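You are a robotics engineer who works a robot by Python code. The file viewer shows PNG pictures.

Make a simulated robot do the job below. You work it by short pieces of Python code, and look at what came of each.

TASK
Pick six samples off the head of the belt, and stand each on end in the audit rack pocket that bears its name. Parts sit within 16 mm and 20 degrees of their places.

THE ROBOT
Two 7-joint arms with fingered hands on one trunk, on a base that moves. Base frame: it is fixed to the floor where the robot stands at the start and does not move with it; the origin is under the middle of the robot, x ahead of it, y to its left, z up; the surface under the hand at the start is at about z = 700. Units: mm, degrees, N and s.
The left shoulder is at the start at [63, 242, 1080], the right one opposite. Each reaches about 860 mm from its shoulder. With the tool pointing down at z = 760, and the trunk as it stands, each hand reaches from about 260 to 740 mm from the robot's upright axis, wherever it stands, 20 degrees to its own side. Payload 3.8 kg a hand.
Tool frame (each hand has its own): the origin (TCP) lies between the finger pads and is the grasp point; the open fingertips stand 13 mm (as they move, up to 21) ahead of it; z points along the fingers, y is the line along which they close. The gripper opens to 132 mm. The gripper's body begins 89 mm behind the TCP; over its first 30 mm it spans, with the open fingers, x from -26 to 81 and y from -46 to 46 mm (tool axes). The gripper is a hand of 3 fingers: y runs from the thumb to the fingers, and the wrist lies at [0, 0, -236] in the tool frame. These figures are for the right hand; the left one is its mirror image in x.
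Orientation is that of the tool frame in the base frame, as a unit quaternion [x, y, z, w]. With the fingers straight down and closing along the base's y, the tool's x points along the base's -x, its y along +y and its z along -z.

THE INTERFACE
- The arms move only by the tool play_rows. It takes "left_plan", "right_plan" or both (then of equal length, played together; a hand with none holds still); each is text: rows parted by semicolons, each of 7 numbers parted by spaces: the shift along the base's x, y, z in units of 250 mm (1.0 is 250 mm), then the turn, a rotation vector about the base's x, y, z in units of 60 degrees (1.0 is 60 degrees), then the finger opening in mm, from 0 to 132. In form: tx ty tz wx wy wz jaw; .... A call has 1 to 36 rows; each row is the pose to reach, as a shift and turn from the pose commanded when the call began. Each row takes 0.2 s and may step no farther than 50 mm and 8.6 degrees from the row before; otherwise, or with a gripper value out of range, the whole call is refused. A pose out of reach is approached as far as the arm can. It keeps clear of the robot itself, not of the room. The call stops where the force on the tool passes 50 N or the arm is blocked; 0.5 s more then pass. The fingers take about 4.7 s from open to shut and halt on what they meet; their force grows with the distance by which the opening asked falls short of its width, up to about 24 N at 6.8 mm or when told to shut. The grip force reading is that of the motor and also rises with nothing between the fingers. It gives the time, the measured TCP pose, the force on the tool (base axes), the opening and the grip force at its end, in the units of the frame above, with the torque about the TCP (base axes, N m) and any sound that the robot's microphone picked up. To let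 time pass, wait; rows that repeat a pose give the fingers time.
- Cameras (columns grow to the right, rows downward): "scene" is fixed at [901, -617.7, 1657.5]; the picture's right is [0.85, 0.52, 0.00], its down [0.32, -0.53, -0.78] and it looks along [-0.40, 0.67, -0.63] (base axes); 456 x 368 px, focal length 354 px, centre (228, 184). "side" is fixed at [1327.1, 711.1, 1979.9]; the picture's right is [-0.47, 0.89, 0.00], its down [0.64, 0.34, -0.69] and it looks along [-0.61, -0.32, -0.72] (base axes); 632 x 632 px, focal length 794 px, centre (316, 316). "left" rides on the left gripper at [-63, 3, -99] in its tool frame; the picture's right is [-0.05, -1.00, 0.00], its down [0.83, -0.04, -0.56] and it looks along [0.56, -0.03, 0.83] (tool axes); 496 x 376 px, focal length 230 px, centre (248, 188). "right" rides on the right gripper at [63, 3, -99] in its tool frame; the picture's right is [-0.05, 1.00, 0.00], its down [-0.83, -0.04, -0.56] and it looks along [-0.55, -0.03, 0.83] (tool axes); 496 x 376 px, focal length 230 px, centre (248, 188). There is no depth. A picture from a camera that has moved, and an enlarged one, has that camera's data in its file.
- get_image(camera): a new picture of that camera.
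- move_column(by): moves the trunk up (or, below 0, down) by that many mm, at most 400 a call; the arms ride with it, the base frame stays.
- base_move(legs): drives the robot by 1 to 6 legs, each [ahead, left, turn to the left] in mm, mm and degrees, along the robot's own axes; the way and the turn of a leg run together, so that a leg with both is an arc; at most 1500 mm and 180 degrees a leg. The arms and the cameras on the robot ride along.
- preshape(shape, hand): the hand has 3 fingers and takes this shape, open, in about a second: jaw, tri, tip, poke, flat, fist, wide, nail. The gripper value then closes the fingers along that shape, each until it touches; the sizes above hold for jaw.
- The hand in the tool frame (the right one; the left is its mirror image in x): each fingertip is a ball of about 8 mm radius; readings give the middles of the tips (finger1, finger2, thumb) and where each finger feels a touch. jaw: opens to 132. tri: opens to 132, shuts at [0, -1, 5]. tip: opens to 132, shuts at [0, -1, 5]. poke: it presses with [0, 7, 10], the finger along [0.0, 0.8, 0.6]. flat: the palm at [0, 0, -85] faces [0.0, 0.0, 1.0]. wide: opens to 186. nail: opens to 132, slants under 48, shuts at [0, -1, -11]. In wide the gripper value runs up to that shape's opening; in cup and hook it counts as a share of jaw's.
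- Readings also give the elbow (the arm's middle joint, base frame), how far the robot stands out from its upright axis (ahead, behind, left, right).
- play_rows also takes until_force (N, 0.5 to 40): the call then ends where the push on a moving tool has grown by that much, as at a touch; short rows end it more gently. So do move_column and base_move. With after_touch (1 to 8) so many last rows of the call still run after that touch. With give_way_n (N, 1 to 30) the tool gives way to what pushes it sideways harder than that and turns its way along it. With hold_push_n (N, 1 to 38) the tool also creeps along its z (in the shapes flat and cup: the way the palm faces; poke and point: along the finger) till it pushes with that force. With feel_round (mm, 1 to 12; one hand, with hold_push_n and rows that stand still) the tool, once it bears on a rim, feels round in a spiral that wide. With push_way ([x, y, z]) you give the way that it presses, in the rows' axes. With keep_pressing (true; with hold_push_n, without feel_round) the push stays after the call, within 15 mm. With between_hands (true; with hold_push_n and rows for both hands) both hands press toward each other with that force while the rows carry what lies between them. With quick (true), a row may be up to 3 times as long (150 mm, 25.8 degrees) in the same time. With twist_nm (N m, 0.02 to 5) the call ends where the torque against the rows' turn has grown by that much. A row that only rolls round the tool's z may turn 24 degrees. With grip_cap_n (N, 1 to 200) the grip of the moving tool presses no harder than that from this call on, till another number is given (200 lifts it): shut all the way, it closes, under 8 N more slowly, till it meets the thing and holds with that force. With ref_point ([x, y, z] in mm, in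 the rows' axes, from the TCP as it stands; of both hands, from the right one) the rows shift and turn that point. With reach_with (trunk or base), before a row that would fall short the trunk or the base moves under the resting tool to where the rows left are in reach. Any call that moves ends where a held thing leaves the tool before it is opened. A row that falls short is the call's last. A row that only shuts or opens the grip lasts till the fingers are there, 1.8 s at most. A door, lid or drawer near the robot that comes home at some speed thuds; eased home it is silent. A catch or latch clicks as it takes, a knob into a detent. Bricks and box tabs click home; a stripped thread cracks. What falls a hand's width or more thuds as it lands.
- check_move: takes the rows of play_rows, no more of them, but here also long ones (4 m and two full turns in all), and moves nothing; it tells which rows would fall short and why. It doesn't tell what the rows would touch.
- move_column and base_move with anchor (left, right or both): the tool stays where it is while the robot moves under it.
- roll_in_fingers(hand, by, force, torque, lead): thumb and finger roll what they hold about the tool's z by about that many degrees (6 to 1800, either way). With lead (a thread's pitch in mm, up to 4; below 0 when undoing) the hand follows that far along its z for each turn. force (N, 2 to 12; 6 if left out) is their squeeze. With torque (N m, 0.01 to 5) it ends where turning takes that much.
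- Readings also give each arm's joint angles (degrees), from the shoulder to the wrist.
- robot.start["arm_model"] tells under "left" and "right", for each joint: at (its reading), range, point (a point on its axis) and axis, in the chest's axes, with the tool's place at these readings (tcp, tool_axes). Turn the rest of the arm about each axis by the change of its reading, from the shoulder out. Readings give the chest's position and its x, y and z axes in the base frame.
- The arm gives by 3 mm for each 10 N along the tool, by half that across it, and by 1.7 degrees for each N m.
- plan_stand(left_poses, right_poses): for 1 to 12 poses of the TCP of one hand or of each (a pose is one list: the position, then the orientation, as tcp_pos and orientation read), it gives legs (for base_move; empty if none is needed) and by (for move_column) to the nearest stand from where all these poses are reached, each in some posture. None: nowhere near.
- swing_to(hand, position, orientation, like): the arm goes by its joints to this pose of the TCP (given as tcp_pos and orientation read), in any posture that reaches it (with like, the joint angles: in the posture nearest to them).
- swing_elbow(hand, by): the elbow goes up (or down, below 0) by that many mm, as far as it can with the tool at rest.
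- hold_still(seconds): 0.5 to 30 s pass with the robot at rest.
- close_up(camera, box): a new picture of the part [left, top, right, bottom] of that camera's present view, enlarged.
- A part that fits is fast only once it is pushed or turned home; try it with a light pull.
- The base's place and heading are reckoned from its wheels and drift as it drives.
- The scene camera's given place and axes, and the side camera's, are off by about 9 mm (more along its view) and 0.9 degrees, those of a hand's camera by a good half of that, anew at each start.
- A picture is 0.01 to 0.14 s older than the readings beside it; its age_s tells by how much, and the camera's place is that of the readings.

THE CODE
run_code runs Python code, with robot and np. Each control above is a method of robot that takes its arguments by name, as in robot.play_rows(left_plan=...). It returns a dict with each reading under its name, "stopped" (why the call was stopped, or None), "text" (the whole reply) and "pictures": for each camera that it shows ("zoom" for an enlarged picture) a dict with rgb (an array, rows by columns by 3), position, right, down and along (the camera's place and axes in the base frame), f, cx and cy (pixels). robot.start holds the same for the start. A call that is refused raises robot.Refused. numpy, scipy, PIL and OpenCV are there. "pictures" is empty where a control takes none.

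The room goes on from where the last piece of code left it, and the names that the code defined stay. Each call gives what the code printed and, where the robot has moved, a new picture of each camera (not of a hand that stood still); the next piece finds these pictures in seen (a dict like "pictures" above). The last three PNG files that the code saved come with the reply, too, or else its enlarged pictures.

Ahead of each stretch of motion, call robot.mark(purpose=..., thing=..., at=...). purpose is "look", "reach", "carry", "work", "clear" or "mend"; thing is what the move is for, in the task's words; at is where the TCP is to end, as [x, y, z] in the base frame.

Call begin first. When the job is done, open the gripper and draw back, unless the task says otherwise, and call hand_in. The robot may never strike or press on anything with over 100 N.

Request:
begin()

```text
The code runs in /workdir/runs/start0.
time_s: 0.0
left_tcp_pos: [360.1, 349.0, 1178.9]
left_orientation: [-0.001, 1.0, -0.001, 0.001]
left_ft_force: [-0.6, -0.6, 0.2]
left_wrist_torque: [-0.02, 0.01, -0.01]
left_finger_gap: 131.9
left_grasp_force: 0.0
left_shape: jaw
left_fingertips: [[-12.2, 73.9, 4.8], [11.5, 74.2, 4.5], [0.1, -75.3, 3.9]]
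left_joint angles: [23.3, 128.9, 35.7, 95.5, -46.4, 111.4, -55.8]
left_elbow: [121.2, 481.3, 1284.5]
right_tcp_pos: [471.3, -20.3, 986.9]
right_orientation: [0.001, 1.0, 0.0, 0.0]
right_ft_force: [-0.1, -0.2, -1.2]
right_wrist_torque: [0.01, 0.01, -0.02]
right_finger_gap: 131.9
right_grasp_force: 0.0
right_shape: jaw
right_fingertips: [[12.6, 73.8, 4.6], [-12.0, 74.8, 4.8], [0.1, -75.4, 4.3]]
right_joint angles: [109.5, 37.5, -49.9, 95.1, 91.6, -113.2, -8.4]
right_elbow: [400.4, -283.6, 1108.3]
trunk travel left (down, up): [-390.0, 91.0]
robot x, y, heading: [-1.7, 0.5, 0.0]
stands out: [514.0, 280.0, 562.0, 353.0]
chest position: [36.9, 0.2, 1090.8]
chest axes: [[0.9058, 0.0, -0.4237], [0.0, 1.0, 0.0], [0.4237, 0.0, 0.9058]]
at 0 s; pictures: scene, right, left, side
```

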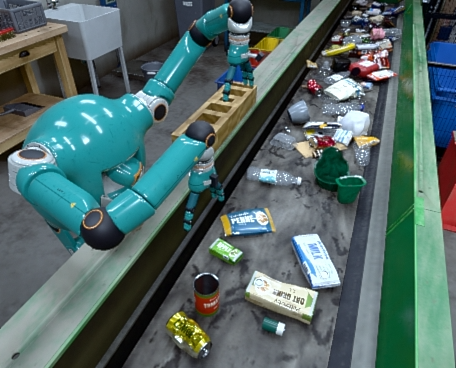

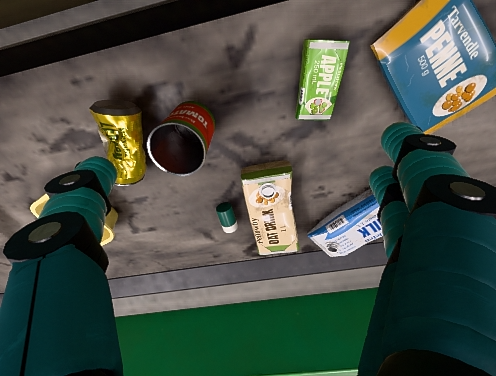

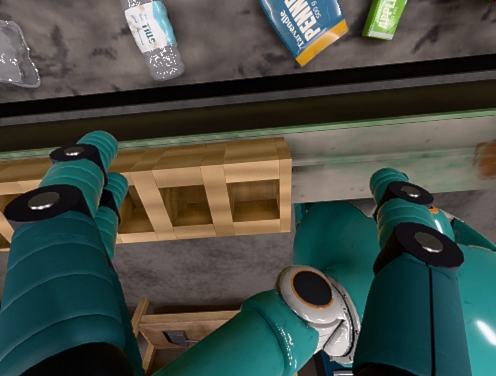

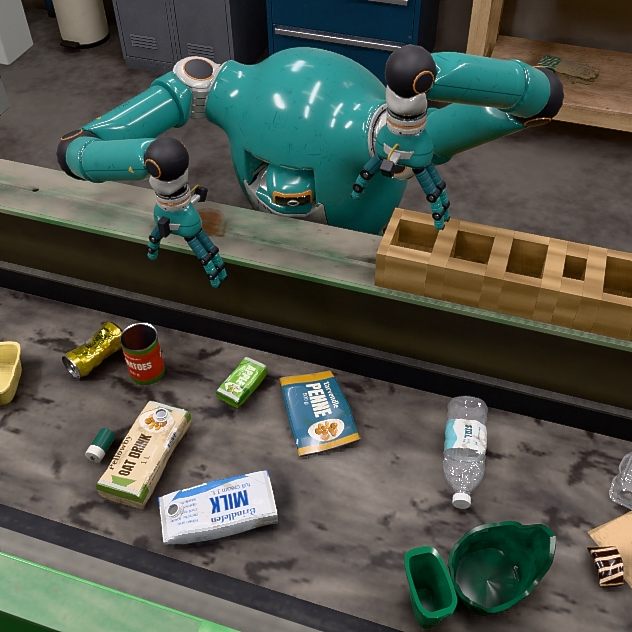

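```python
print(robot.start.keys())
print(robot.start['text'])
print(robot.start['arm_model'])
from PIL import Image
def cu(cam, box, name):
    r = robot.close_up(camera=cam, box=box)
    p = r['pictures']['zoom']
    Image.fromarray(p['rgb']).save(name+'.png')
    print(name, p['rgb'].shape, {k:v for k,v in p.items() if k!='rgb'})
    return p
a=cu('side',[370,190,632,350],'a')
b=cu('scene',[160,70,280,170],'b')
c=cu('left',[0,120,320,260],'c')
```

```text
dict_keys(['stopped', 'text', 'time_s', 'left_tcp_pos', 'left_orientation', 'left_ft_force', 'left_wrist_torque', 'left_finger_gap', 'left_grasp_force', 'left_shape', 'left_fingertips', 'left_joint angles', 'left_elbow', 'right_tcp_pos', 'right_orientation', 'right_ft_force', 'right_wrist_torque', 'right_finger_gap', 'right_grasp_force', 'right_shape', 'right_fingertips', 'right_joint angles', 'right_elbow', 'trunk travel left (down, up)', 'robot x, y, heading', 'stands out', 'chest position', 'chest axes', 'pictures', 'arm_model'])
time_s: 0.0
left_tcp_pos: [360.1, 349.0, 1178.9]
left_orientation: [-0.001, 1.0, -0.001, 0.001]
left_ft_force: [-0.6, -0.6, 0.2]
left_wrist_torque: [-0.02, 0.01, -0.01]
left_finger_gap: 131.9
left_grasp_force: 0.0
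left_shape: jaw
left_fingertips: [[-12.2, 73.9, 4.8], [11.5, 74.2, 4.5], [0.1, -75.3, 3.9]]
left_joint angles: [23.3, 128.9, 35.7, 95.5, -46.4, 111.4, -55.8]
left_elbow: [121.2, 481.3, 1284.5]
right_tcp_pos: [471.3, -20.3, 986.9]
right_orientation: [0.001, 1.0, 0.0, 0.0]
right_ft_force: [-0.1, -0.2, -1.2]
right_wrist_torque: [0.01, 0.01, -0.02]
right_finger_gap: 131.9
right_grasp_force: 0.0
right_shape: jaw
right_fingertips: [[12.6, 73.8, 4.6], [-12.0, 74.8, 4.8], [0.1, -75.4, 4.3]]
right_joint angles: [109.5, 37.5, -49.9, 95.1, 91.6, -113.2, -8.4]
right_elbow: [400.4, -283.6, 1108.3]
trunk travel left (down, up): [-390.0, 91.0]
robot x, y, heading: [-1.7, 0.5, 0.0]
stands out: [514.0, 280.0, 562.0, 353.0]
chest position: [36.9, 0.2, 1090.8]
chest axes: [[0.9058, 0.0, -0.4237], [0.0, 1.0, 0.0], [0.4237, 0.0, 0.9058]]
{'left': {'at': [23.28, 128.89, 35.72, 95.49, -46.36, 111.43, -55.84], 'range': [[-66.0, 170.0], [-23.0, 147.0], [-147.0, 147.0], [2.0, 144.0], [-164.0, 164.0], [-115.0, 115.0], [-172.0, 172.0]], 'point': [[20.0, 173.9, 0.0], [28.1, 242.4, 1.6], [13.9, 318.6, 59.5], [-3.3, 483.0, 216.0], [45.6, 455.2, 298.3], [155.4, 349.7, 431.5], [178.8, 349.6, 381.7]], 'axis': [[0.0, -0.9553, -0.2955], [0.9186, -0.1168, 0.3776], [0.1462, -0.7873, -0.599], [0.8344, 0.4234, -0.3528], [-0.5429, 0.5216, -0.6582], [0.5074, 0.8282, 0.2378], [-0.4246, 0.0001, 0.9054]], 'slides': [False, False, False, False, False, False, False], 'tcp': [255.8, 349.6, 217.5], 'tool_axes': [[-0.9054, -0.0013, -0.4246], [-0.0011, 1.0, -0.0007], [0.4246, -0.0001, -0.9054]]}, 'right': {'at': [109.53, 37.53, -49.95, 95.13, 91.59, -113.18, -8.42], 'range': [[-66.0, 170.0], [-23.0, 147.0], [-147.0, 147.0], [2.0, 144.0], [-164.0, 164.0], [-115.0, 115.0], [-172.0, 172.0]], 'point': [[20.0, -173.9, 0.0], [39.2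, -234.9, 26.0], [124.7, -258.0, 64.9], [325.2, -285.7, 169.1], [347.2, -203.9, 221.6], [338.4, -19.9, 305.5], [361.6, -19.9, 255.6]], 'axis': [[0.0, -0.9553, 0.2955], [0.3343, -0.2785, -0.9004], [0.8837, -0.2395, 0.4022], [-0.4668, -0.3853, 0.796], [-0.0435, 0.909, 0.4145], [0.8959, -0.1481, 0.4189], [0.4236, 0.0003, -0.9059]], 'slides': [False, False, False, False, False, False, False], 'tcp': [438.5, -19.8, 91.4], 'tool_axes': [[-0.9059, 0.0018, -0.4236], [0.0015, 1.0, 0.001], [0.4236, 0.0003, -0.9059]]}}
a (632, 632, 3) {'position': array([1327.1,  711.1, 1979.9]), 'right': array([-0.4657,  0.885 ,  0.    ]), 'down': array([ 0.637 ,  0.3352, -0.6941]), 'along': array([-0.6143, -0.3232, -0.7199]), 'f': 1915.3, 'cx': -130.3, 'cy': 427.0, 'age_s': 0.111}
b (368, 456, 3) {'position': array([ 901. , -617.7, 1657.5]), 'right': array([0.8549, 0.5188, 0.    ]), 'down': array([ 0.3245, -0.5347, -0.7802]), 'along': array([-0.4048,  0.667 , -0.6255]), 'f': 1300.7, 'cx': 257.4, 'cy': 419.5, 'age_s': 0.108}
c (376, 496, 3) {'position': array([ 423.6,  352.5, 1277.6]), 'right': array([ 5.320e-02, -9.986e-01,  2.000e-04]), 'down': array([-0.8316, -0.0442,  0.5537]), 'along': array([-0.5529, -0.0297, -0.8328]), 'f': 356.0, 'cx': 384.4, 'cy': 184.9, 'age_s': 0.112}
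at 0 s; pictures: a.png, b.png, c.png
```

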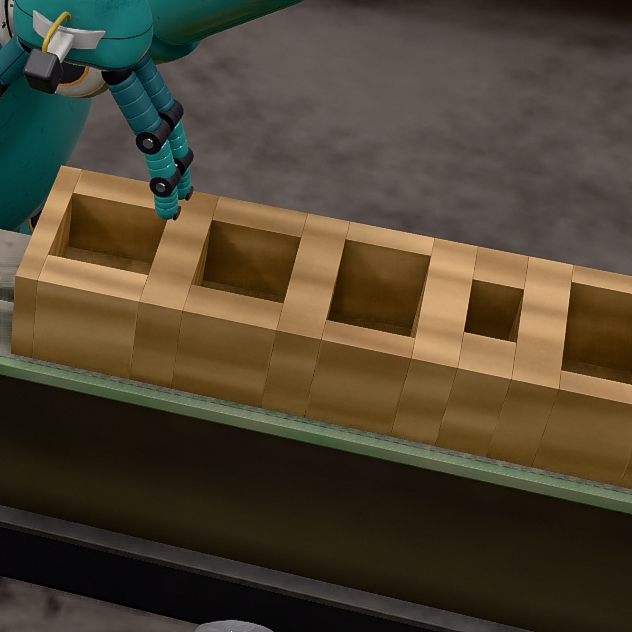

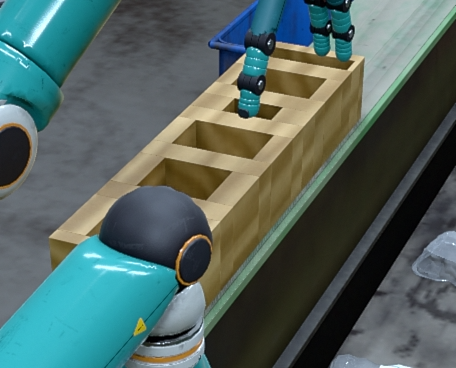

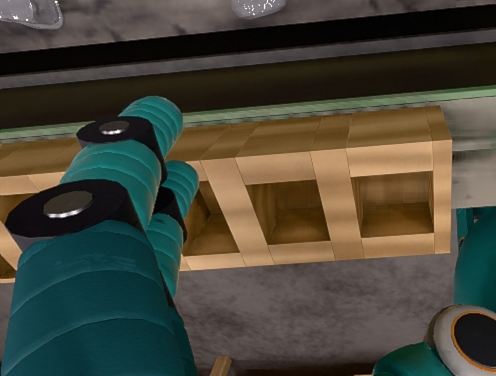

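```python
a=cu('side',[0,290,300,590],'a')
b=cu('side',[200,330,520,650-18],'b')
c=cu('scene',[150,190,370,368],'c')
```

```text
a (632, 632, 3) {'position': array([1327.1,  711.1, 1979.9]), 'right': array([-0.4657,  0.885 ,  0.    ]), 'down': array([ 0.637 ,  0.3352, -0.6941]), 'along': array([-0.6143, -0.3232, -0.7199]), 'f': 1672.7, 'cx': 665.7, 'cy': 54.8, 'age_s': 0.111}
b (632, 632, 3) {'position': array([1327.1,  711.1, 1979.9]), 'right': array([-0.4657,  0.885 ,  0.    ]), 'down': array([ 0.637 ,  0.3352, -0.6941]), 'along': array([-0.6143, -0.3232, -0.7199]), 'f': 1568.2, 'cx': 229.1, 'cy': 7.9, 'age_s': 0.111}
c (368, 456, 3) {'position': array([ 901. , -617.7, 1657.5]), 'right': array([0.8549, 0.5188, 0.    ]), 'down': array([ 0.3245, -0.5347, -0.7802]), 'along': array([-0.4048,  0.667 , -0.6255]), 'f': 730.7, 'cx': 161.8, 'cy': -12.4, 'age_s': 0.108}
at 0 s; pictures: a.png, b.png, c.png
```

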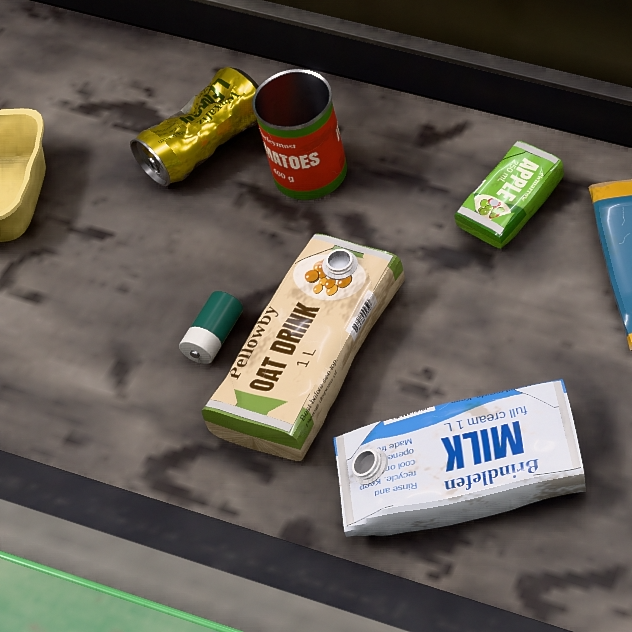

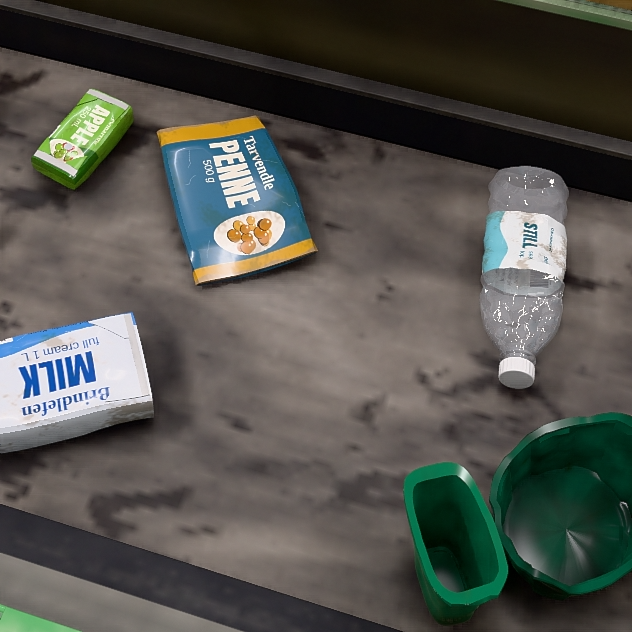

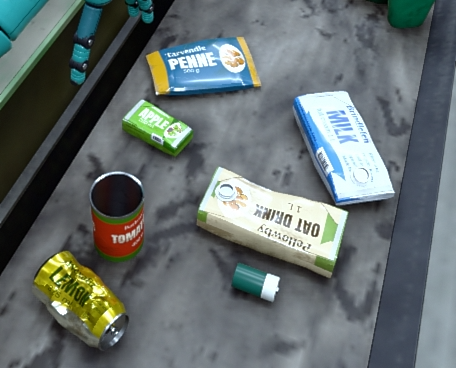

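```python
import numpy as np, cv2
from scipy.spatial.transform import Rotation as Rot
np.set_printoptions(precision=1, suppress=True, linewidth=150)
def ray(p,u,v):
    d = np.array(p['along'])+np.array(p['right'])*(u-p['cx'])/p['f']+np.array(p['down'])*(v-p['cy'])/p['f']
    return np.array(p['position'],float), d/np.linalg.norm(d)
def onz(p,u,v,z):
    o,d=ray(p,u,v); return o+d*(z-o[2])/d[2]
def onx(p,u,v,x):
    o,d=ray(p,u,v); return o+d*(x-o[0])/d[0]
def proj(p,P):
    q=np.array(P,float)-np.array(p['position'])
    z=q@np.array(p['along'])
    return np.array([p['cx']+p['f']*(q@np.array(p['right']))/z, p['cy']+p['f']*(q@np.array(p['down']))/z]).T
def tri(*obs):
    A=np.zeros((3,3));b=np.zeros(3);rs=[]
    for p,u,v in obs:
        o,d=ray(p,u,v);M=np.eye(3)-np.outer(d,d);A+=M;b+=M@o;rs.append((o,M))
    X=np.linalg.solve(A,b)
    return X,[round(float(np.linalg.norm(M@(X-o))),1) for o,M in rs]
S=robot.start['pictures']
for k in S: print(k,{kk:v for kk,v in S[k].items() if kk!='rgb'})
ra=cu('side',[370,190,500,320],'a')
rb=cu('scene',[165,75,265,155],'b')
rc=cu('left',[140,120,310,250],'c')
```

```text
scene {'position': array([ 901. , -617.7, 1657.5]), 'right': array([0.9, 0.5, 0. ]), 'down': array([ 0.3, -0.5, -0.8]), 'along': array([-0.4,  0.7, -0.6]), 'f': 353.5, 'cx': 228.0, 'cy': 184.0, 'age_s': 0.108}
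right {'position': array([ 410.4,  -16.1, 1086. ]), 'right': array([0.1, 1. , 0. ]), 'down': array([ 0.8, -0. ,  0.6]), 'along': array([ 0.6, -0. , -0.8]), 'f': 229.7, 'cx': 248.0, 'cy': 188.0, 'age_s': 0.137}
left {'position': array([ 423.6,  352.5, 1277.6]), 'right': array([ 0.1, -1. ,  0. ]), 'down': array([-0.8, -0. ,  0.6]), 'along': array([-0.6, -0. , -0.8]), 'f': 229.7, 'cx': 248.0, 'cy': 188.0, 'age_s': 0.112}
side {'position': array([1327.1,  711.1, 1979.9]), 'right': array([-0.5,  0.9,  0. ]), 'down': array([ 0.6,  0.3, -0.7]), 'along': array([-0.6, -0.3, -0.7]), 'f': 794.0, 'cx': 316.0, 'cy': 316.0, 'age_s': 0.111}
a (632, 632, 3) {'position': array([1327.1,  711.1, 1979.9]), 'right': array([-0.5,  0.9,  0. ]), 'down': array([ 0.6,  0.3, -0.7]), 'along': array([-0.6, -0.3, -0.7]), 'f': 3860.1, 'cx': -262.5, 'cy': 612.6, 'age_s': 0.111}
b (368, 456, 3) {'position': array([ 901. , -617.7, 1657.5]), 'right': array([0.9, 0.5, 0. ]), 'down': array([ 0.3, -0.5, -0.8]), 'along': array([-0.4,  0.7, -0.6]), 'f': 1611.8, 'cx': 287.3, 'cy': 498.6, 'age_s': 0.108}
c (376, 496, 3) {'position': array([ 423.6,  352.5, 1277.6]), 'right': array([ 0.1, -1. ,  0. ]), 'down': array([-0.8, -0. ,  0.6]), 'along': array([-0.6, -0. , -0.8]), 'f': 664.3, 'cx': 314.5, 'cy': 196.7, 'age_s': 0.112}
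at 0 s; pictures: a.png, b.png, c.png
```

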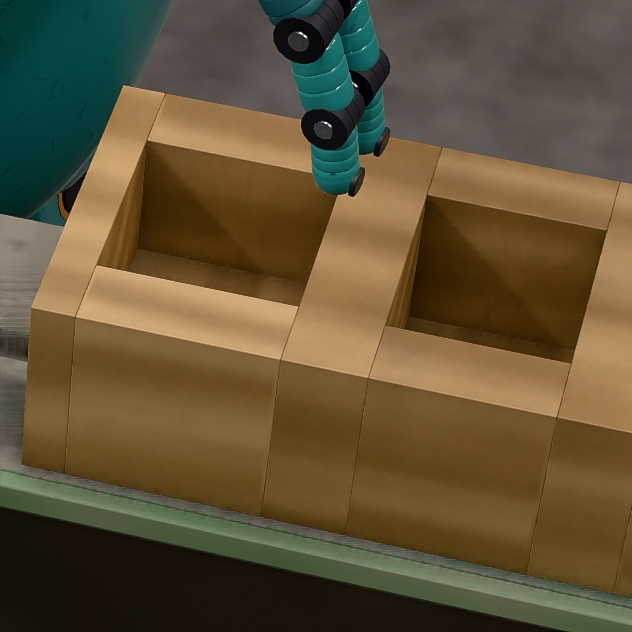

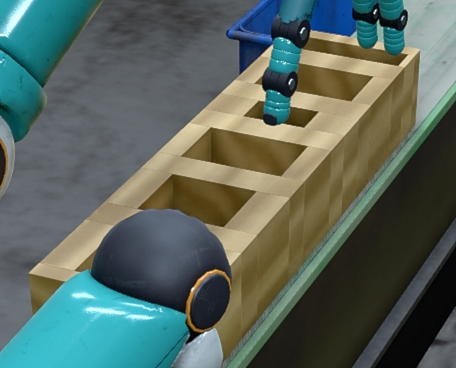

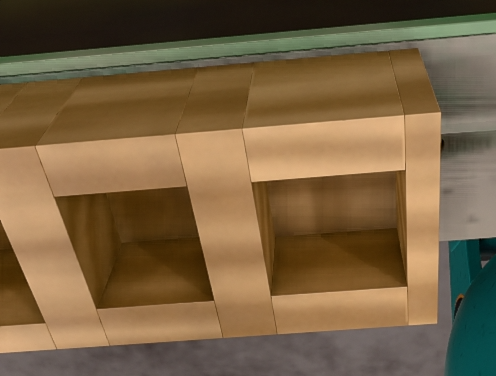

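```python
np.set_printoptions(precision=2, suppress=True, linewidth=150)
print('top near-robot corner', tri((ra,124,86),(rc,438,323)), tri((ra,124,86),(rc,438,323),(rb,29,272)))
print('top belt corner', tri((ra,32,308),(rc,441,112)))
print('bottom belt corner', tri((ra,22,464),(rc,418,48)))
print('p1 corners', tri((ra,147,141),(rc,407,287)), tri((ra,97,266),(rc,405,170)), tri((ra,299,306),(rc,251,182)))
print('p2 corners', tri((ra,427,196),(rc,214,301)), tri((ra,386,325),(rc,187,186)), tri((ra,571,363),(rc,54,197)), tri((ra,607,230),(rc,97,309)))
print('p1 floor', tri((ra,139,249),(rc,399,229)))
print('p2 floor', tri((ra,411,318),(rc,200,233)))
print('battery', tri((S['side'],100,443),(S['right'],227,216),(S['scene'],272,326)))
print('oat cap', tri((S['side'],161,415),(S['right'],267,191),(S['scene'],259,283)))
print('milk cap', tri((S['side'],174,509),(S['scene'],323,275)))
print('bottle cap', tri((S['side'],461,499),(S['scene'],299,181)))
```

```text
top near-robot corner (array([145.11, 265.8 , 990.29]), [2.2, 2.2]) (array([122.37, 258.04, 970.69]), [1.9, 4.0, 2.4])
top belt corner (array([281.79, 286.44, 986.1 ]), [3.2, 3.2])
bottom belt corner (array([282.17, 287.01, 902.9 ]), [3.4, 3.4])
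p1 corners (array([168.82, 286.86, 986.36]), [2.1, 2.1]) (array([247.25, 298.95, 985.34]), [2.8, 2.8]) (array([233.16, 378.08, 983.98]), [3.4, 3.4])
p2 corners (array([145.89, 399.21, 982.05]), [2.9, 2.9]) (array([227.71, 411.93, 983.15]), [3.7, 3.7]) (array([216.59, 483.03, 983.61]), [4.0, 4.0]) (array([134.64, 470.22, 982.55]), [3.9, 3.9])
p1 floor (array([166.59, 286.  , 927.06]), [3.1, 3.1])
p2 floor (array([173.34, 410.03, 946.38]), [0.4, 0.4])
battery (array([732.61, -81.71, 697.46]), [4.7, 7.4, 7.7])
oat cap (array([643.49,   4.74, 735.93]), [5.5, 7.8, 7.9])
milk cap (array([795.16, 143.12, 718.53]), [1.9, 1.9])
bottle cap (array([529.85, 587.78, 699.5 ]), [5.8, 5.8])
at 0 s; pictures: none, as the robot has not moved
```

```python
def cu(cam, box, name=None):
    r = robot.close_up(camera=cam, box=[int(round(b)) for b in box])
    p = r['pictures']['zoom']; p['cam']=cam
    if name: Image.fromarray(p['rgb']).save(name+'.png')
    return p
def pose(r,h):
    return np.array(r[h+'_tcp_pos'],float), Rot.from_quat(r[h+'_orientation'])
def tips(r,h):
    P,R=pose(r,h); return P+R.apply(np.array(r[h+'_fingertips']))
def mark_img(p,pts,name=None,col=(255,0,0),lines=None,img=None):
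    im=np.ascontiguousarray(p['rgb'].copy() if img is None else img)
    for P in pts:
        u,v=proj(p,P); cv2.drawMarker(im,(int(round(u)),int(round(v))),col,cv2.MARKER_CROSS,9,1)
    for a,b in (lines or []):
        u=proj(p,a);v=proj(p,b); cv2.line(im,tuple(int(round(x)) for x in u),tuple(int(round(x)) for x in v),col,1,cv2.LINE_AA)
    if name: Image.fromarray(im).save(name+'.png')
    return im
r0=robot.start
sl=cu('side',[345,130,455,240]); sr=cu('side',[135,190,240,295])
cl=cu('scene',[200,50,276,111]); cr=cu('scene',[168,175,244,236])
i1=mark_img(sl,tips(r0,'left')); i2=mark_img(sr,tips(r0,'right'))
Image.fromarray(np.hstack([i1,i2])).save('a.png')
i1=mark_img(cl,tips(r0,'left')); i2=mark_img(cr,tips(r0,'right'))
Image.fromarray(np.hstack([i1,i2])).save('b.png')
for p,h in ((sl,'left'),(sr,'right'),(cl,'left'),(cr,'right')): print(proj(p,tips(r0,h)))
```

```text
[[520.16 541.86]
 [552.77 493.4 ]
 [ 52.7  360.88]]
[[509.63 493.79]
 [468.5  544.2 ]
 [ 87.7  366.06]]
[[321.75 190.52]
 [285.55 181.41]
 [168.17 280.53]]
[[299.83 104.34]
 [343.2  120.34]
 [142.73 297.36]]
at 0 s; pictures: a.png, b.png
```

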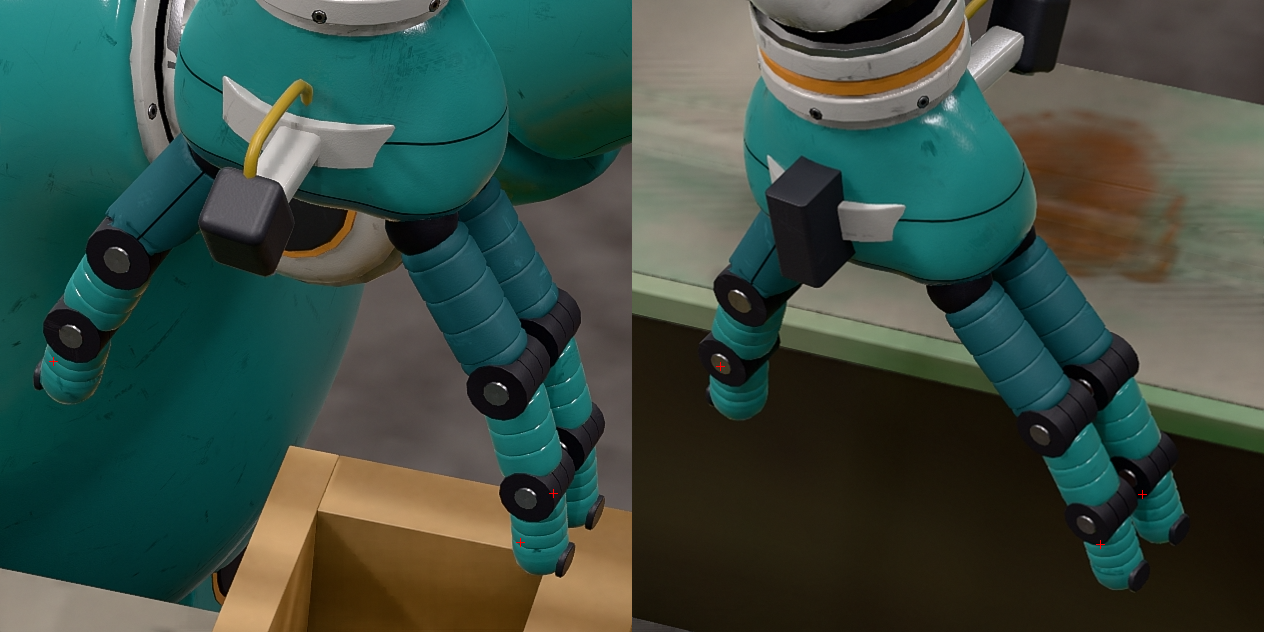

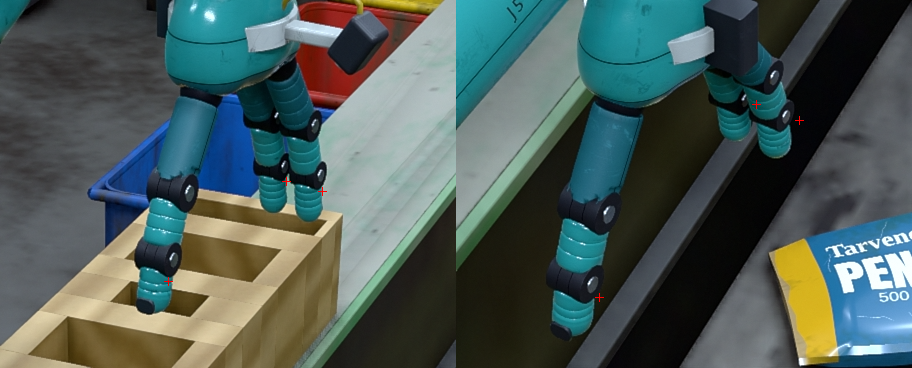

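```python
s1=cu('side',[80,390,290,560],'a')
r1=cu('right',[200,140,390,270])
c1=cu('scene',[235,228,365,340])
def up(p,k=2):
    return cv2.resize(p['rgb'],None,fx=k,fy=k,interpolation=cv2.INTER_CUBIC)
def scaled(p,k=2):
    q=dict(p); q['rgb']=up(p,k); q['f']=p['f']*k; q['cx']=p['cx']*k; q['cy']=p['cy']*k; return q
s1=scaled(s1);r1=scaled(r1);c1=scaled(c1)
for p,n in ((s1,'a'),(r1,'b'),(c1,'c')): Image.fromarray(p['rgb']).save(n+'.png')
```

```text
at 0 s; pictures: a.png, b.png, c.png
```

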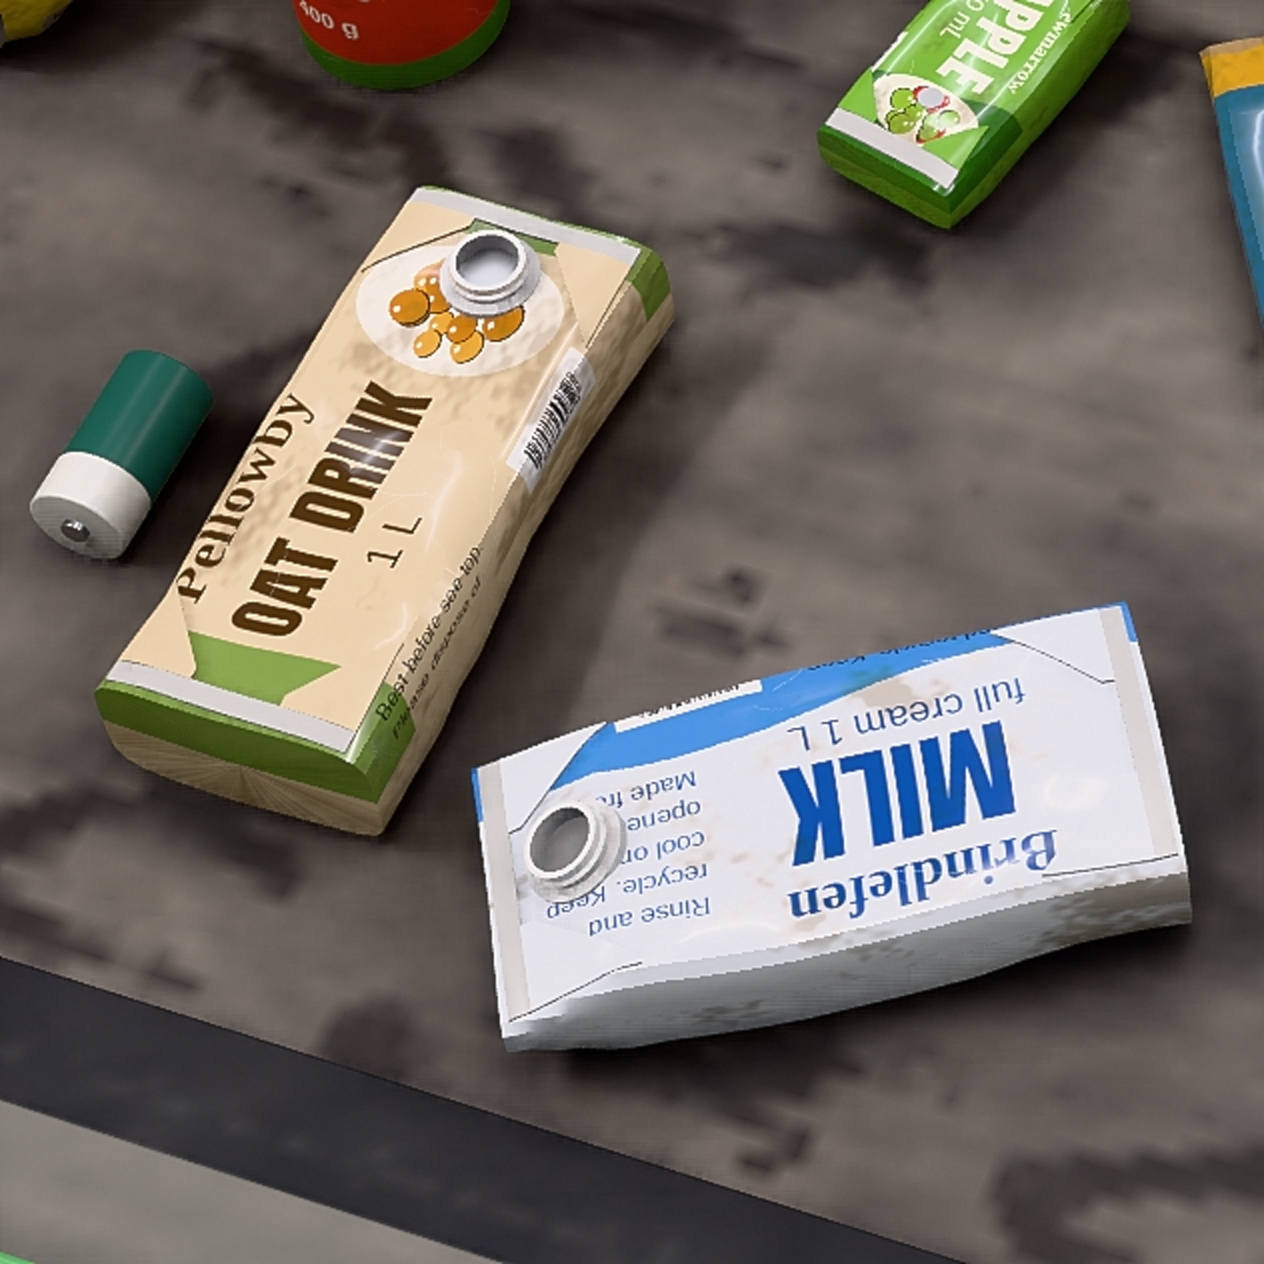

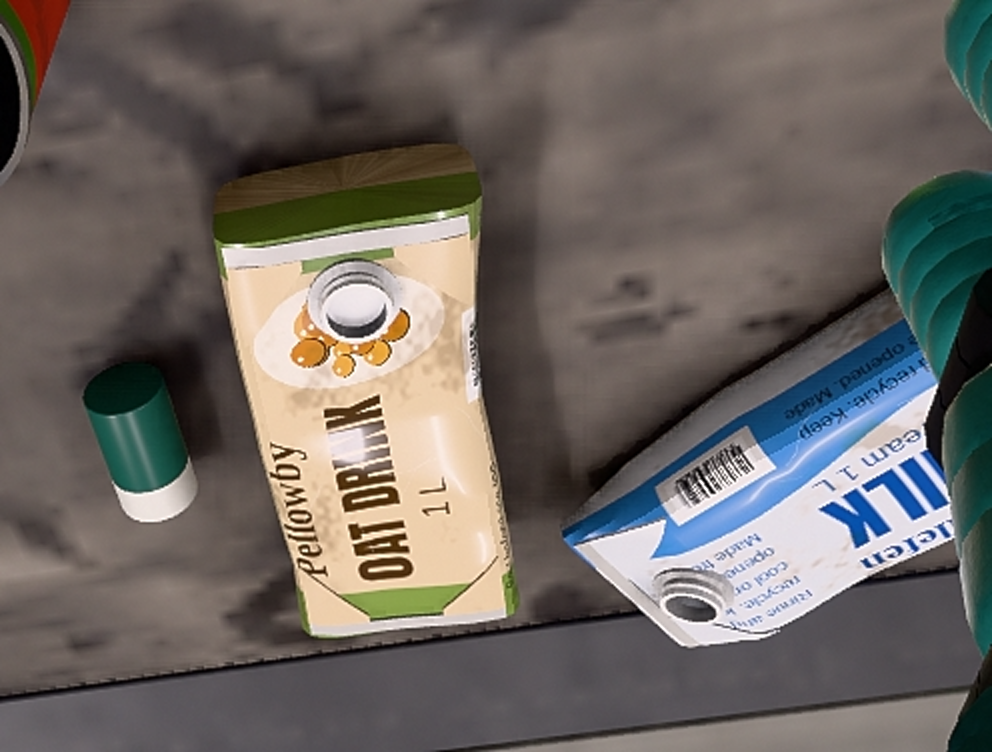

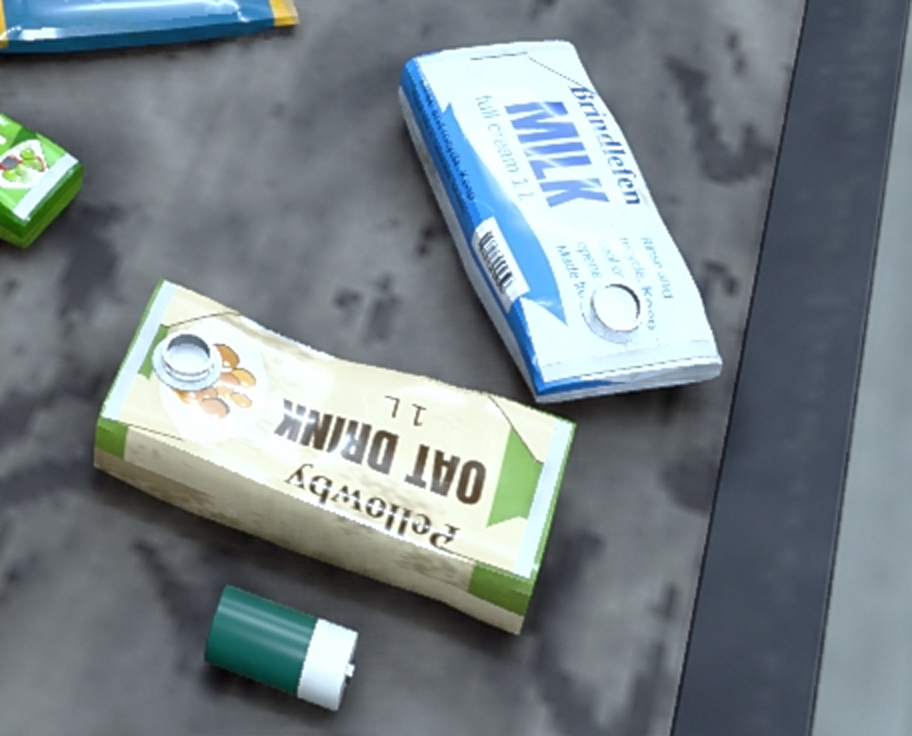

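```python
s2=cu('side',[205,335,370,470])
r2=cu('right',[285,0,496,160])
c2=cu('scene',[200,195,290,268])
l2=cu('left',[250,0,420,110])
def montage(ps,name):
    H=max(p['rgb'].shape[0] if isinstance(p,dict) else p.shape[0] for p in ps)
    ims=[]
    for p in ps:
        im=p['rgb'] if isinstance(p,dict) else p
        ims.append(np.pad(im,((0,H-im.shape[0]),(0,0),(0,0))))
    Image.fromarray(np.hstack(ims)).save(name+'.png')
s2=scaled(s2);r2=scaled(r2);c2=scaled(c2);l2=scaled(l2)
montage([s2],'a');montage([r2],'b');montage([c2,l2],'c')
```

```text
at 0 s; pictures: a.png, b.png, c.png
```

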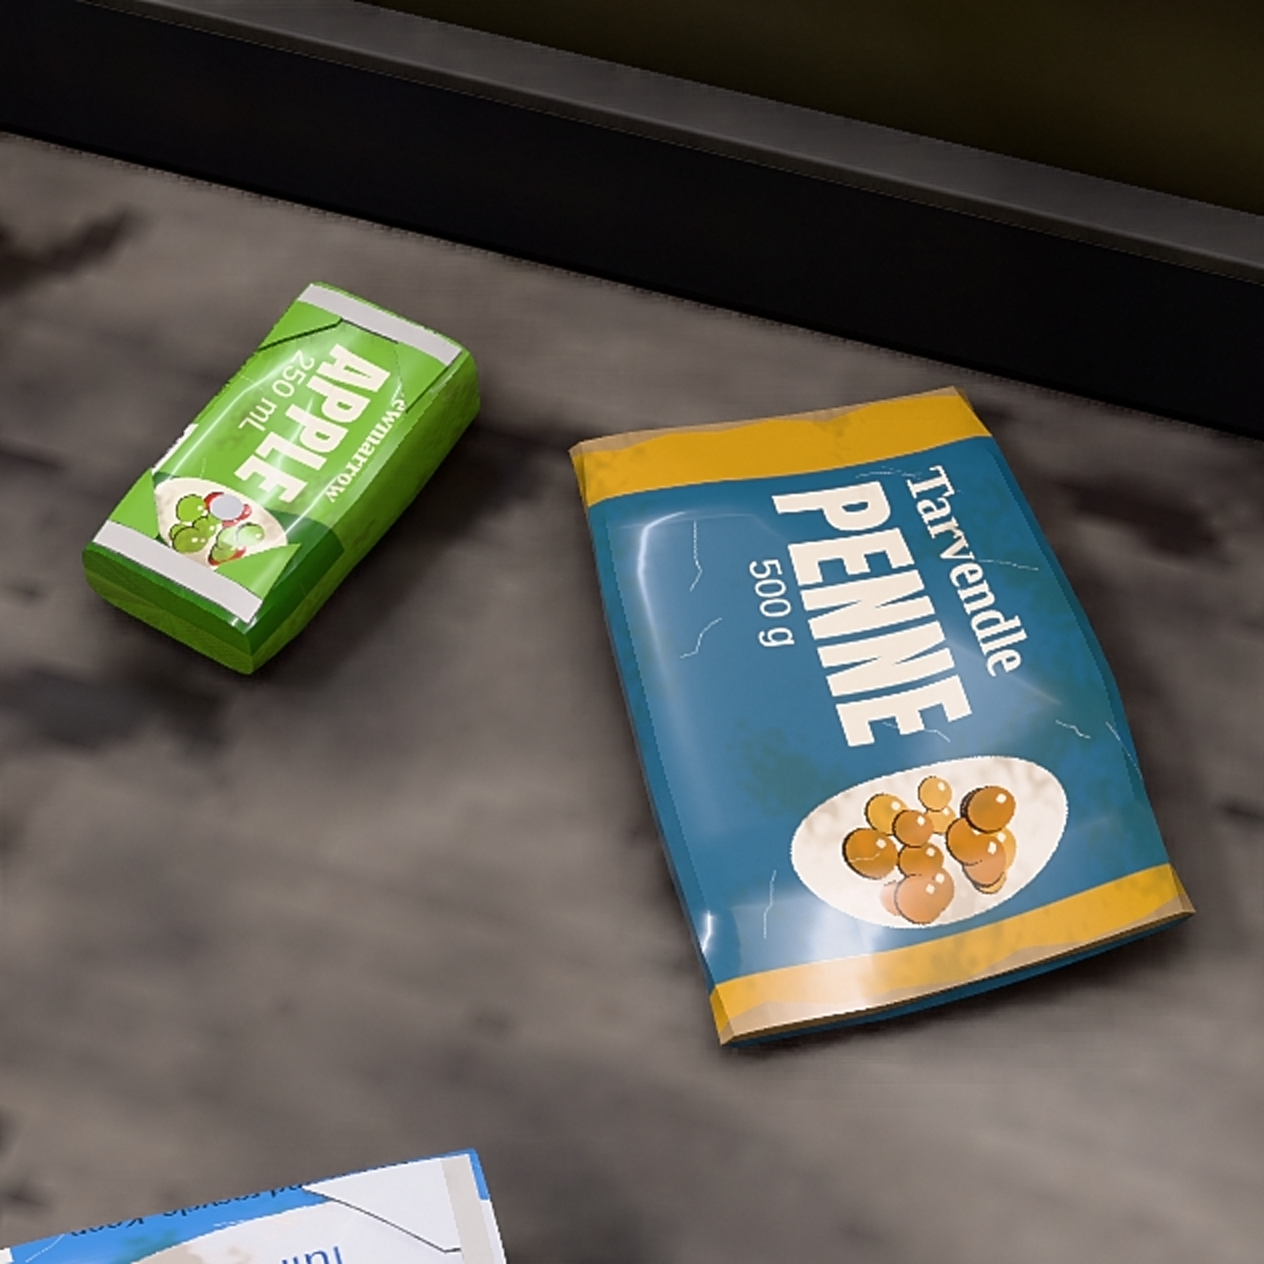

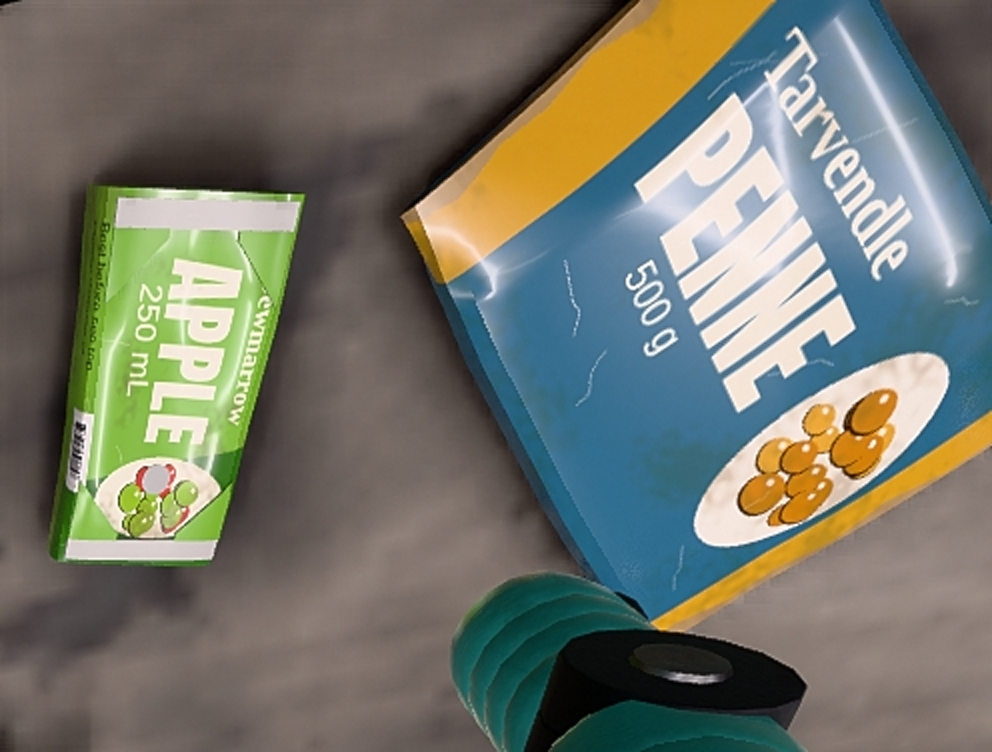

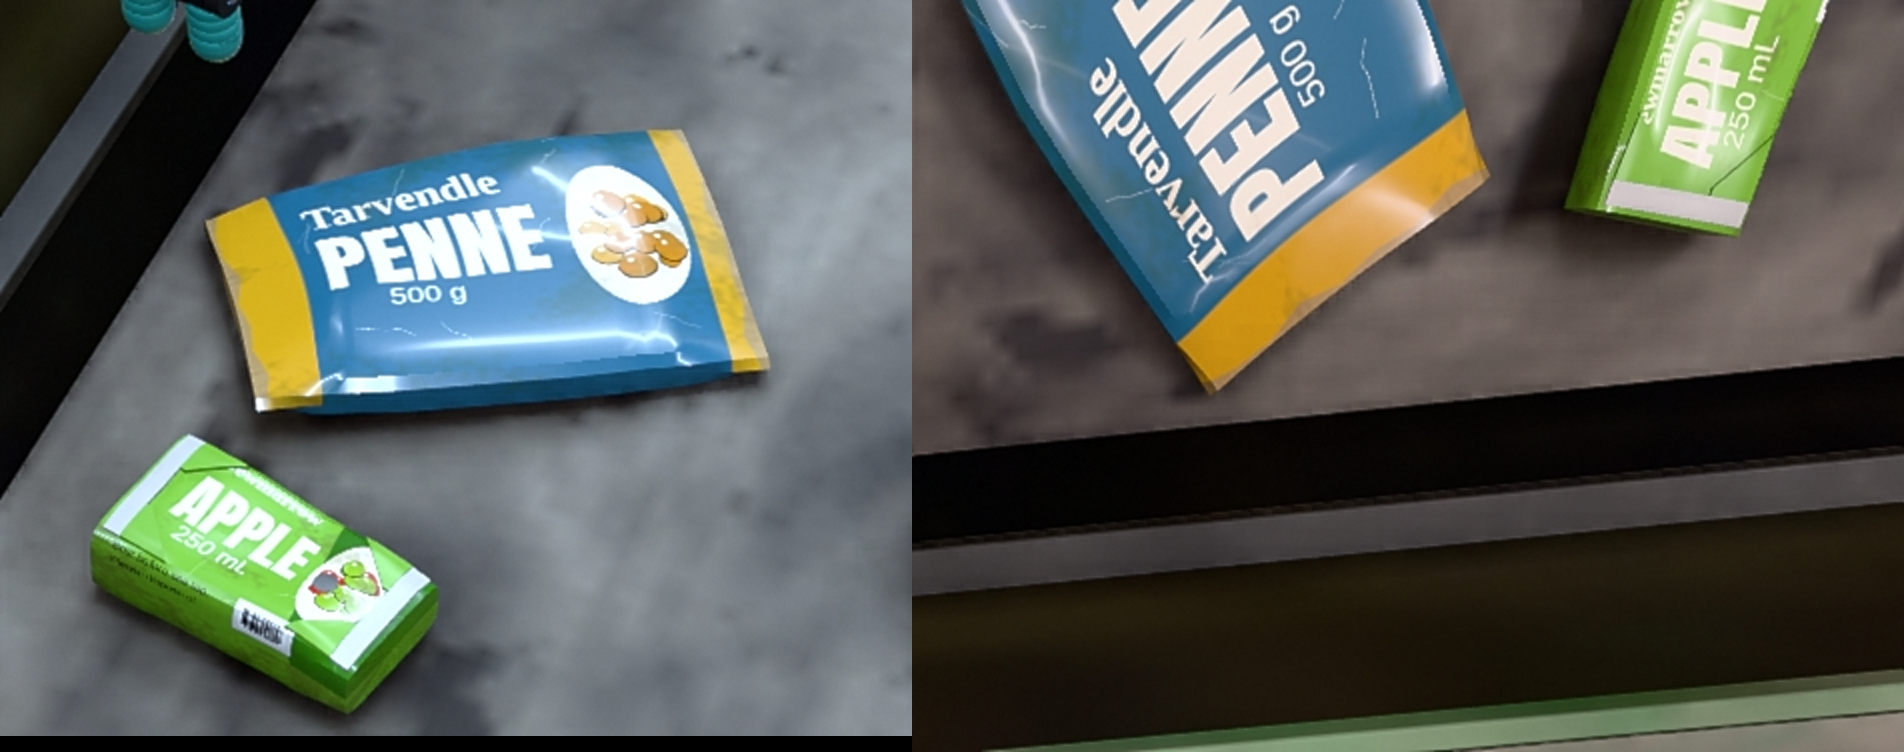

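```python
from scipy.optimize import least_squares
for p,c in ((ra,'side'),(rb,'scene'),(rc,'left')): p['cam']=c
for k in S: S[k]['cam']=k
CAMS=['side','scene','left','right']
corr={c:np.zeros(6) for c in CAMS}
def fix(p,cv=None):
    if p.get('fixed'): return p
    cv=corr[p['cam']] if cv is None else cv
    M=np.array([p['right'],p['down'],p['along']]).T
    U,_,Vt=np.linalg.svd(M);M=U@Vt
    M2=M@Rot.from_rotvec(np.radians(cv[3:])).as_matrix()
    q=dict(p);q['position']=np.array(p['position'])+M@cv[:3];q['right'],q['down'],q['along']=M2.T;q['fixed']=True
    return q
known=[]
for p,h,uv in ((sl,'left',[(540,549),(573,502),(72,378)]),(sr,'right',[(526,518),(484,565),(106,394)]),(cl,'left',[(308,208),(272,200),(154,298)]),(cr,'right',[(278,124),(319,142),(117,319)])):
    for X,(u,v) in zip(tips(r0,h),uv): known.append((X,p,u,v,1.2))
feat={
'pA':[(s2,570,450),(r2,401,216),(c2,257,411),(l2,578,175)],
'pB':[(s2,955,387),(c2,206,222),(l2,301,395)],
'pC':[(s2,722,1045),(c2,769,369)],
'pD':[(s2,1195,912),(c2,682,130)],
'P':[(s2,773,495),(r2,635,186),(c2,331,290),(l2,412,181)],
'E':[(s2,848,747),(r2,738,412),(c2,551,267)],
'straw':[(s2,226,508),(r2,154,479),(c2,326,581)],
'ap1':[(s2,300,299),(r2,116,227),(c2,120,534),(l2,836,205)],
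'ap2':[(s2,93,540),(r2,65,558),(c2,346,670)],
'oatcap':[(s1,490,260),(r1,356,312),(c1,186,353)],
'milkcap':[(s1,560,843),(r1,692,604),(c1,618,307)],
'oatO':[(s1,266,619),(r1,386,569),(c1,470,481)],
'rk0':[(ra,124,86),(rc,438,323),(rb,29,272)],
'rk1':[(ra,32,308),(rc,441,112)],
'rk2':[(ra,22,464),(rc,418,48)],
'p1a':[(ra,147,141),(rc,407,287)],
'p1b':[(ra,97,266),(rc,405,170)],
'p2c':[(ra,571,363),(rc,54,197),(rb,256,193)],
'p2d':[(ra,607,230),(rc,97,309),(rb,173,174)],
}
def BA():
    names=list(feat)
    X0=np.array([tri(*[(fix(p),u,v) for p,u,v in feat[n]])[0] for n in names])
    def res(x):
        cv={c:x[6*i:6*i+6] for i,c in enumerate(CAMS)};X=x[24:].reshape(-1,3);out=[]
        cache={}
        def e(P,p,u,v,s):
            if id(p) not in cache: cache[id(p)]=fix(p,cv[p['cam']])
            q=cache[id(p)];d=(P-q['position'])@q['along']
            out.extend((proj(q,P)-[u,v])*d/q['f']/s)
        for P,p,u,v,s in known: e(P,p,u,v,s)
        for n,P in zip(names,X):
            for p,u,v in feat[n]: e(P,p,u,v,0.8)
        for c in CAMS:
            k=1 if c in('side','scene') else 0.55
            out.extend(cv[c]/(k*np.array([5,5,9,.55,.55,.55])))
        return np.array(out)
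    s=least_squares(res,np.r_[np.concatenate([corr[c] for c in CAMS]),X0.ravel()],loss='soft_l1',f_scale=2)
    for i,c in enumerate(CAMS): corr[c]=s.x[6*i:6*i+6]; print(c,corr[c])
    print('rms',np.sqrt(np.mean(s.fun**2)))
    return dict(zip(names,s.x[24:].reshape(-1,3)))
def T(*obs): return tri(*[(fix(p),u,v) for p,u,v in obs])
PX=BA()
for n in PX: print(n,PX[n],T(*feat[n])[1])
```

```text
side [-4.06 -1.27  3.42  0.16 -0.12  0.66]
scene [ 4.15  2.12 11.    0.67  0.32 -0.45]
left [ 1.    3.7  -0.67 -0.22  0.17 -0.35]
right [ 0.59  2.07  4.81 -0.39 -0.01 -0.04]
rms 0.4793261317757309
pA [439.47 148.81 717.75] [0.2, 0.2, 0.3, 0.4]
pB [366.51 229.   709.36] [0.8, 0.3, 0.8]
pC [583.14 272.17 709.05] [0.0, 0.0]
pD [501.62 362.64 719.52] [0.9, 0.9]
P [434.68 208.01 726.23] [0.3, 0.4, 0.3, 0.3]
E [497.05 263.19 723.91] [0.3, 0.1, 0.2]
straw [506.17  83.36 730.29] [0.4, 0.6, 0.7]
ap1 [436.55  63.93 732.08] [0.3, 0.1, 0.3, 0.3]
ap2 [530.09  56.83 728.06] [0.2, 0.2, 0.1]
oatcap [645.79   7.01 759.24] [0.4, 0.4, 0.2]
milkcap [805.72 143.3  751.22] [0.3, 0.3, 0.1]
oatO [781.38  19.25 748.55] [0.4, 0.3, 0.5]
rk0 [136.65 259.21 987.41] [0.4, 0.4, 0.8]
rk1 [277.01 280.78 984.62] [0.4, 0.4]
rk2 [278.03 281.3  902.03] [0.0, 0.0]
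p1a [163.82 281.47 985.89] [0.4, 0.4]
p1b [242.54 293.55 984.38] [0.0, 0.0]
p2c [215.15 478.2  985.56] [0.5, 0.5, 0.6]
p2d [135.59 465.32 987.15] [0.2, 0.4, 0.2]
at 0 s; pictures: none, as the robot has not moved
```

```python
def ortho(p,O,ex,ey,w,h,s=1.0,grid=50):
    q=fix(p);O=np.array(O,float);ex=np.array(ex,float);ey=np.array(ey,float)
    W,H=int(w*s),int(h*s)
    uu,vv=np.meshgrid((np.arange(W)+.5)/s,(np.arange(H)+.5)/s)
    P=O+uu[...,None]*ex+vv[...,None]*ey
    uv=proj(q,P.reshape(-1,3)).reshape(H,W,2).astype(np.float32)-0.5
    im=cv2.remap(q['rgb'],uv[...,0],uv[...,1],cv2.INTER_CUBIC)
    if grid:
        ov=im.copy()
        for a in range(0,int(w),grid):
            cv2.line(ov,(int(a*s),0),(int(a*s),H),(0,255,255),1);cv2.putText(ov,str(a),(int(a*s)+2,12),0,0.4,(255,255,255))
        for a in range(0,int(h),grid):
            cv2.line(ov,(0,int(a*s)),(W,int(a*s)),(0,255,255),1);cv2.putText(ov,str(a),(2,int(a*s)+12),0,0.4,(255,255,255))
        im=cv2.addWeighted(im,.65,ov,.35,0)
    return im
RS=cu('side',[370,130,632,392]); RC=rb
for u,v in ((420,49),(296,29),(29,272)): print(onz(fix(RC),u,v,986))
print(onz(fix(a|{'cam':'side'}),0,0,986))
ang=np.radians(9.0)
eu=np.array([-np.sin(ang),np.cos(ang),0]); ev=np.array([np.cos(ang),np.sin(ang),0])
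O=np.array([136.6,259.2,986])
ims=[ortho(p,O-50*eu-25*ev,eu,ev,800,200,2,grid=25) for p in (RS,RC,S['left'])]
Image.fromarray(np.vstack(ims)).save('a.png')
```

```text
[189.78 838.79 986.  ]
[ 53.56 815.26 986.  ]
[133.84 261.81 986.  ]
[ 675.5  -284.41  986.  ]
at 0 s; pictures: a.png
```

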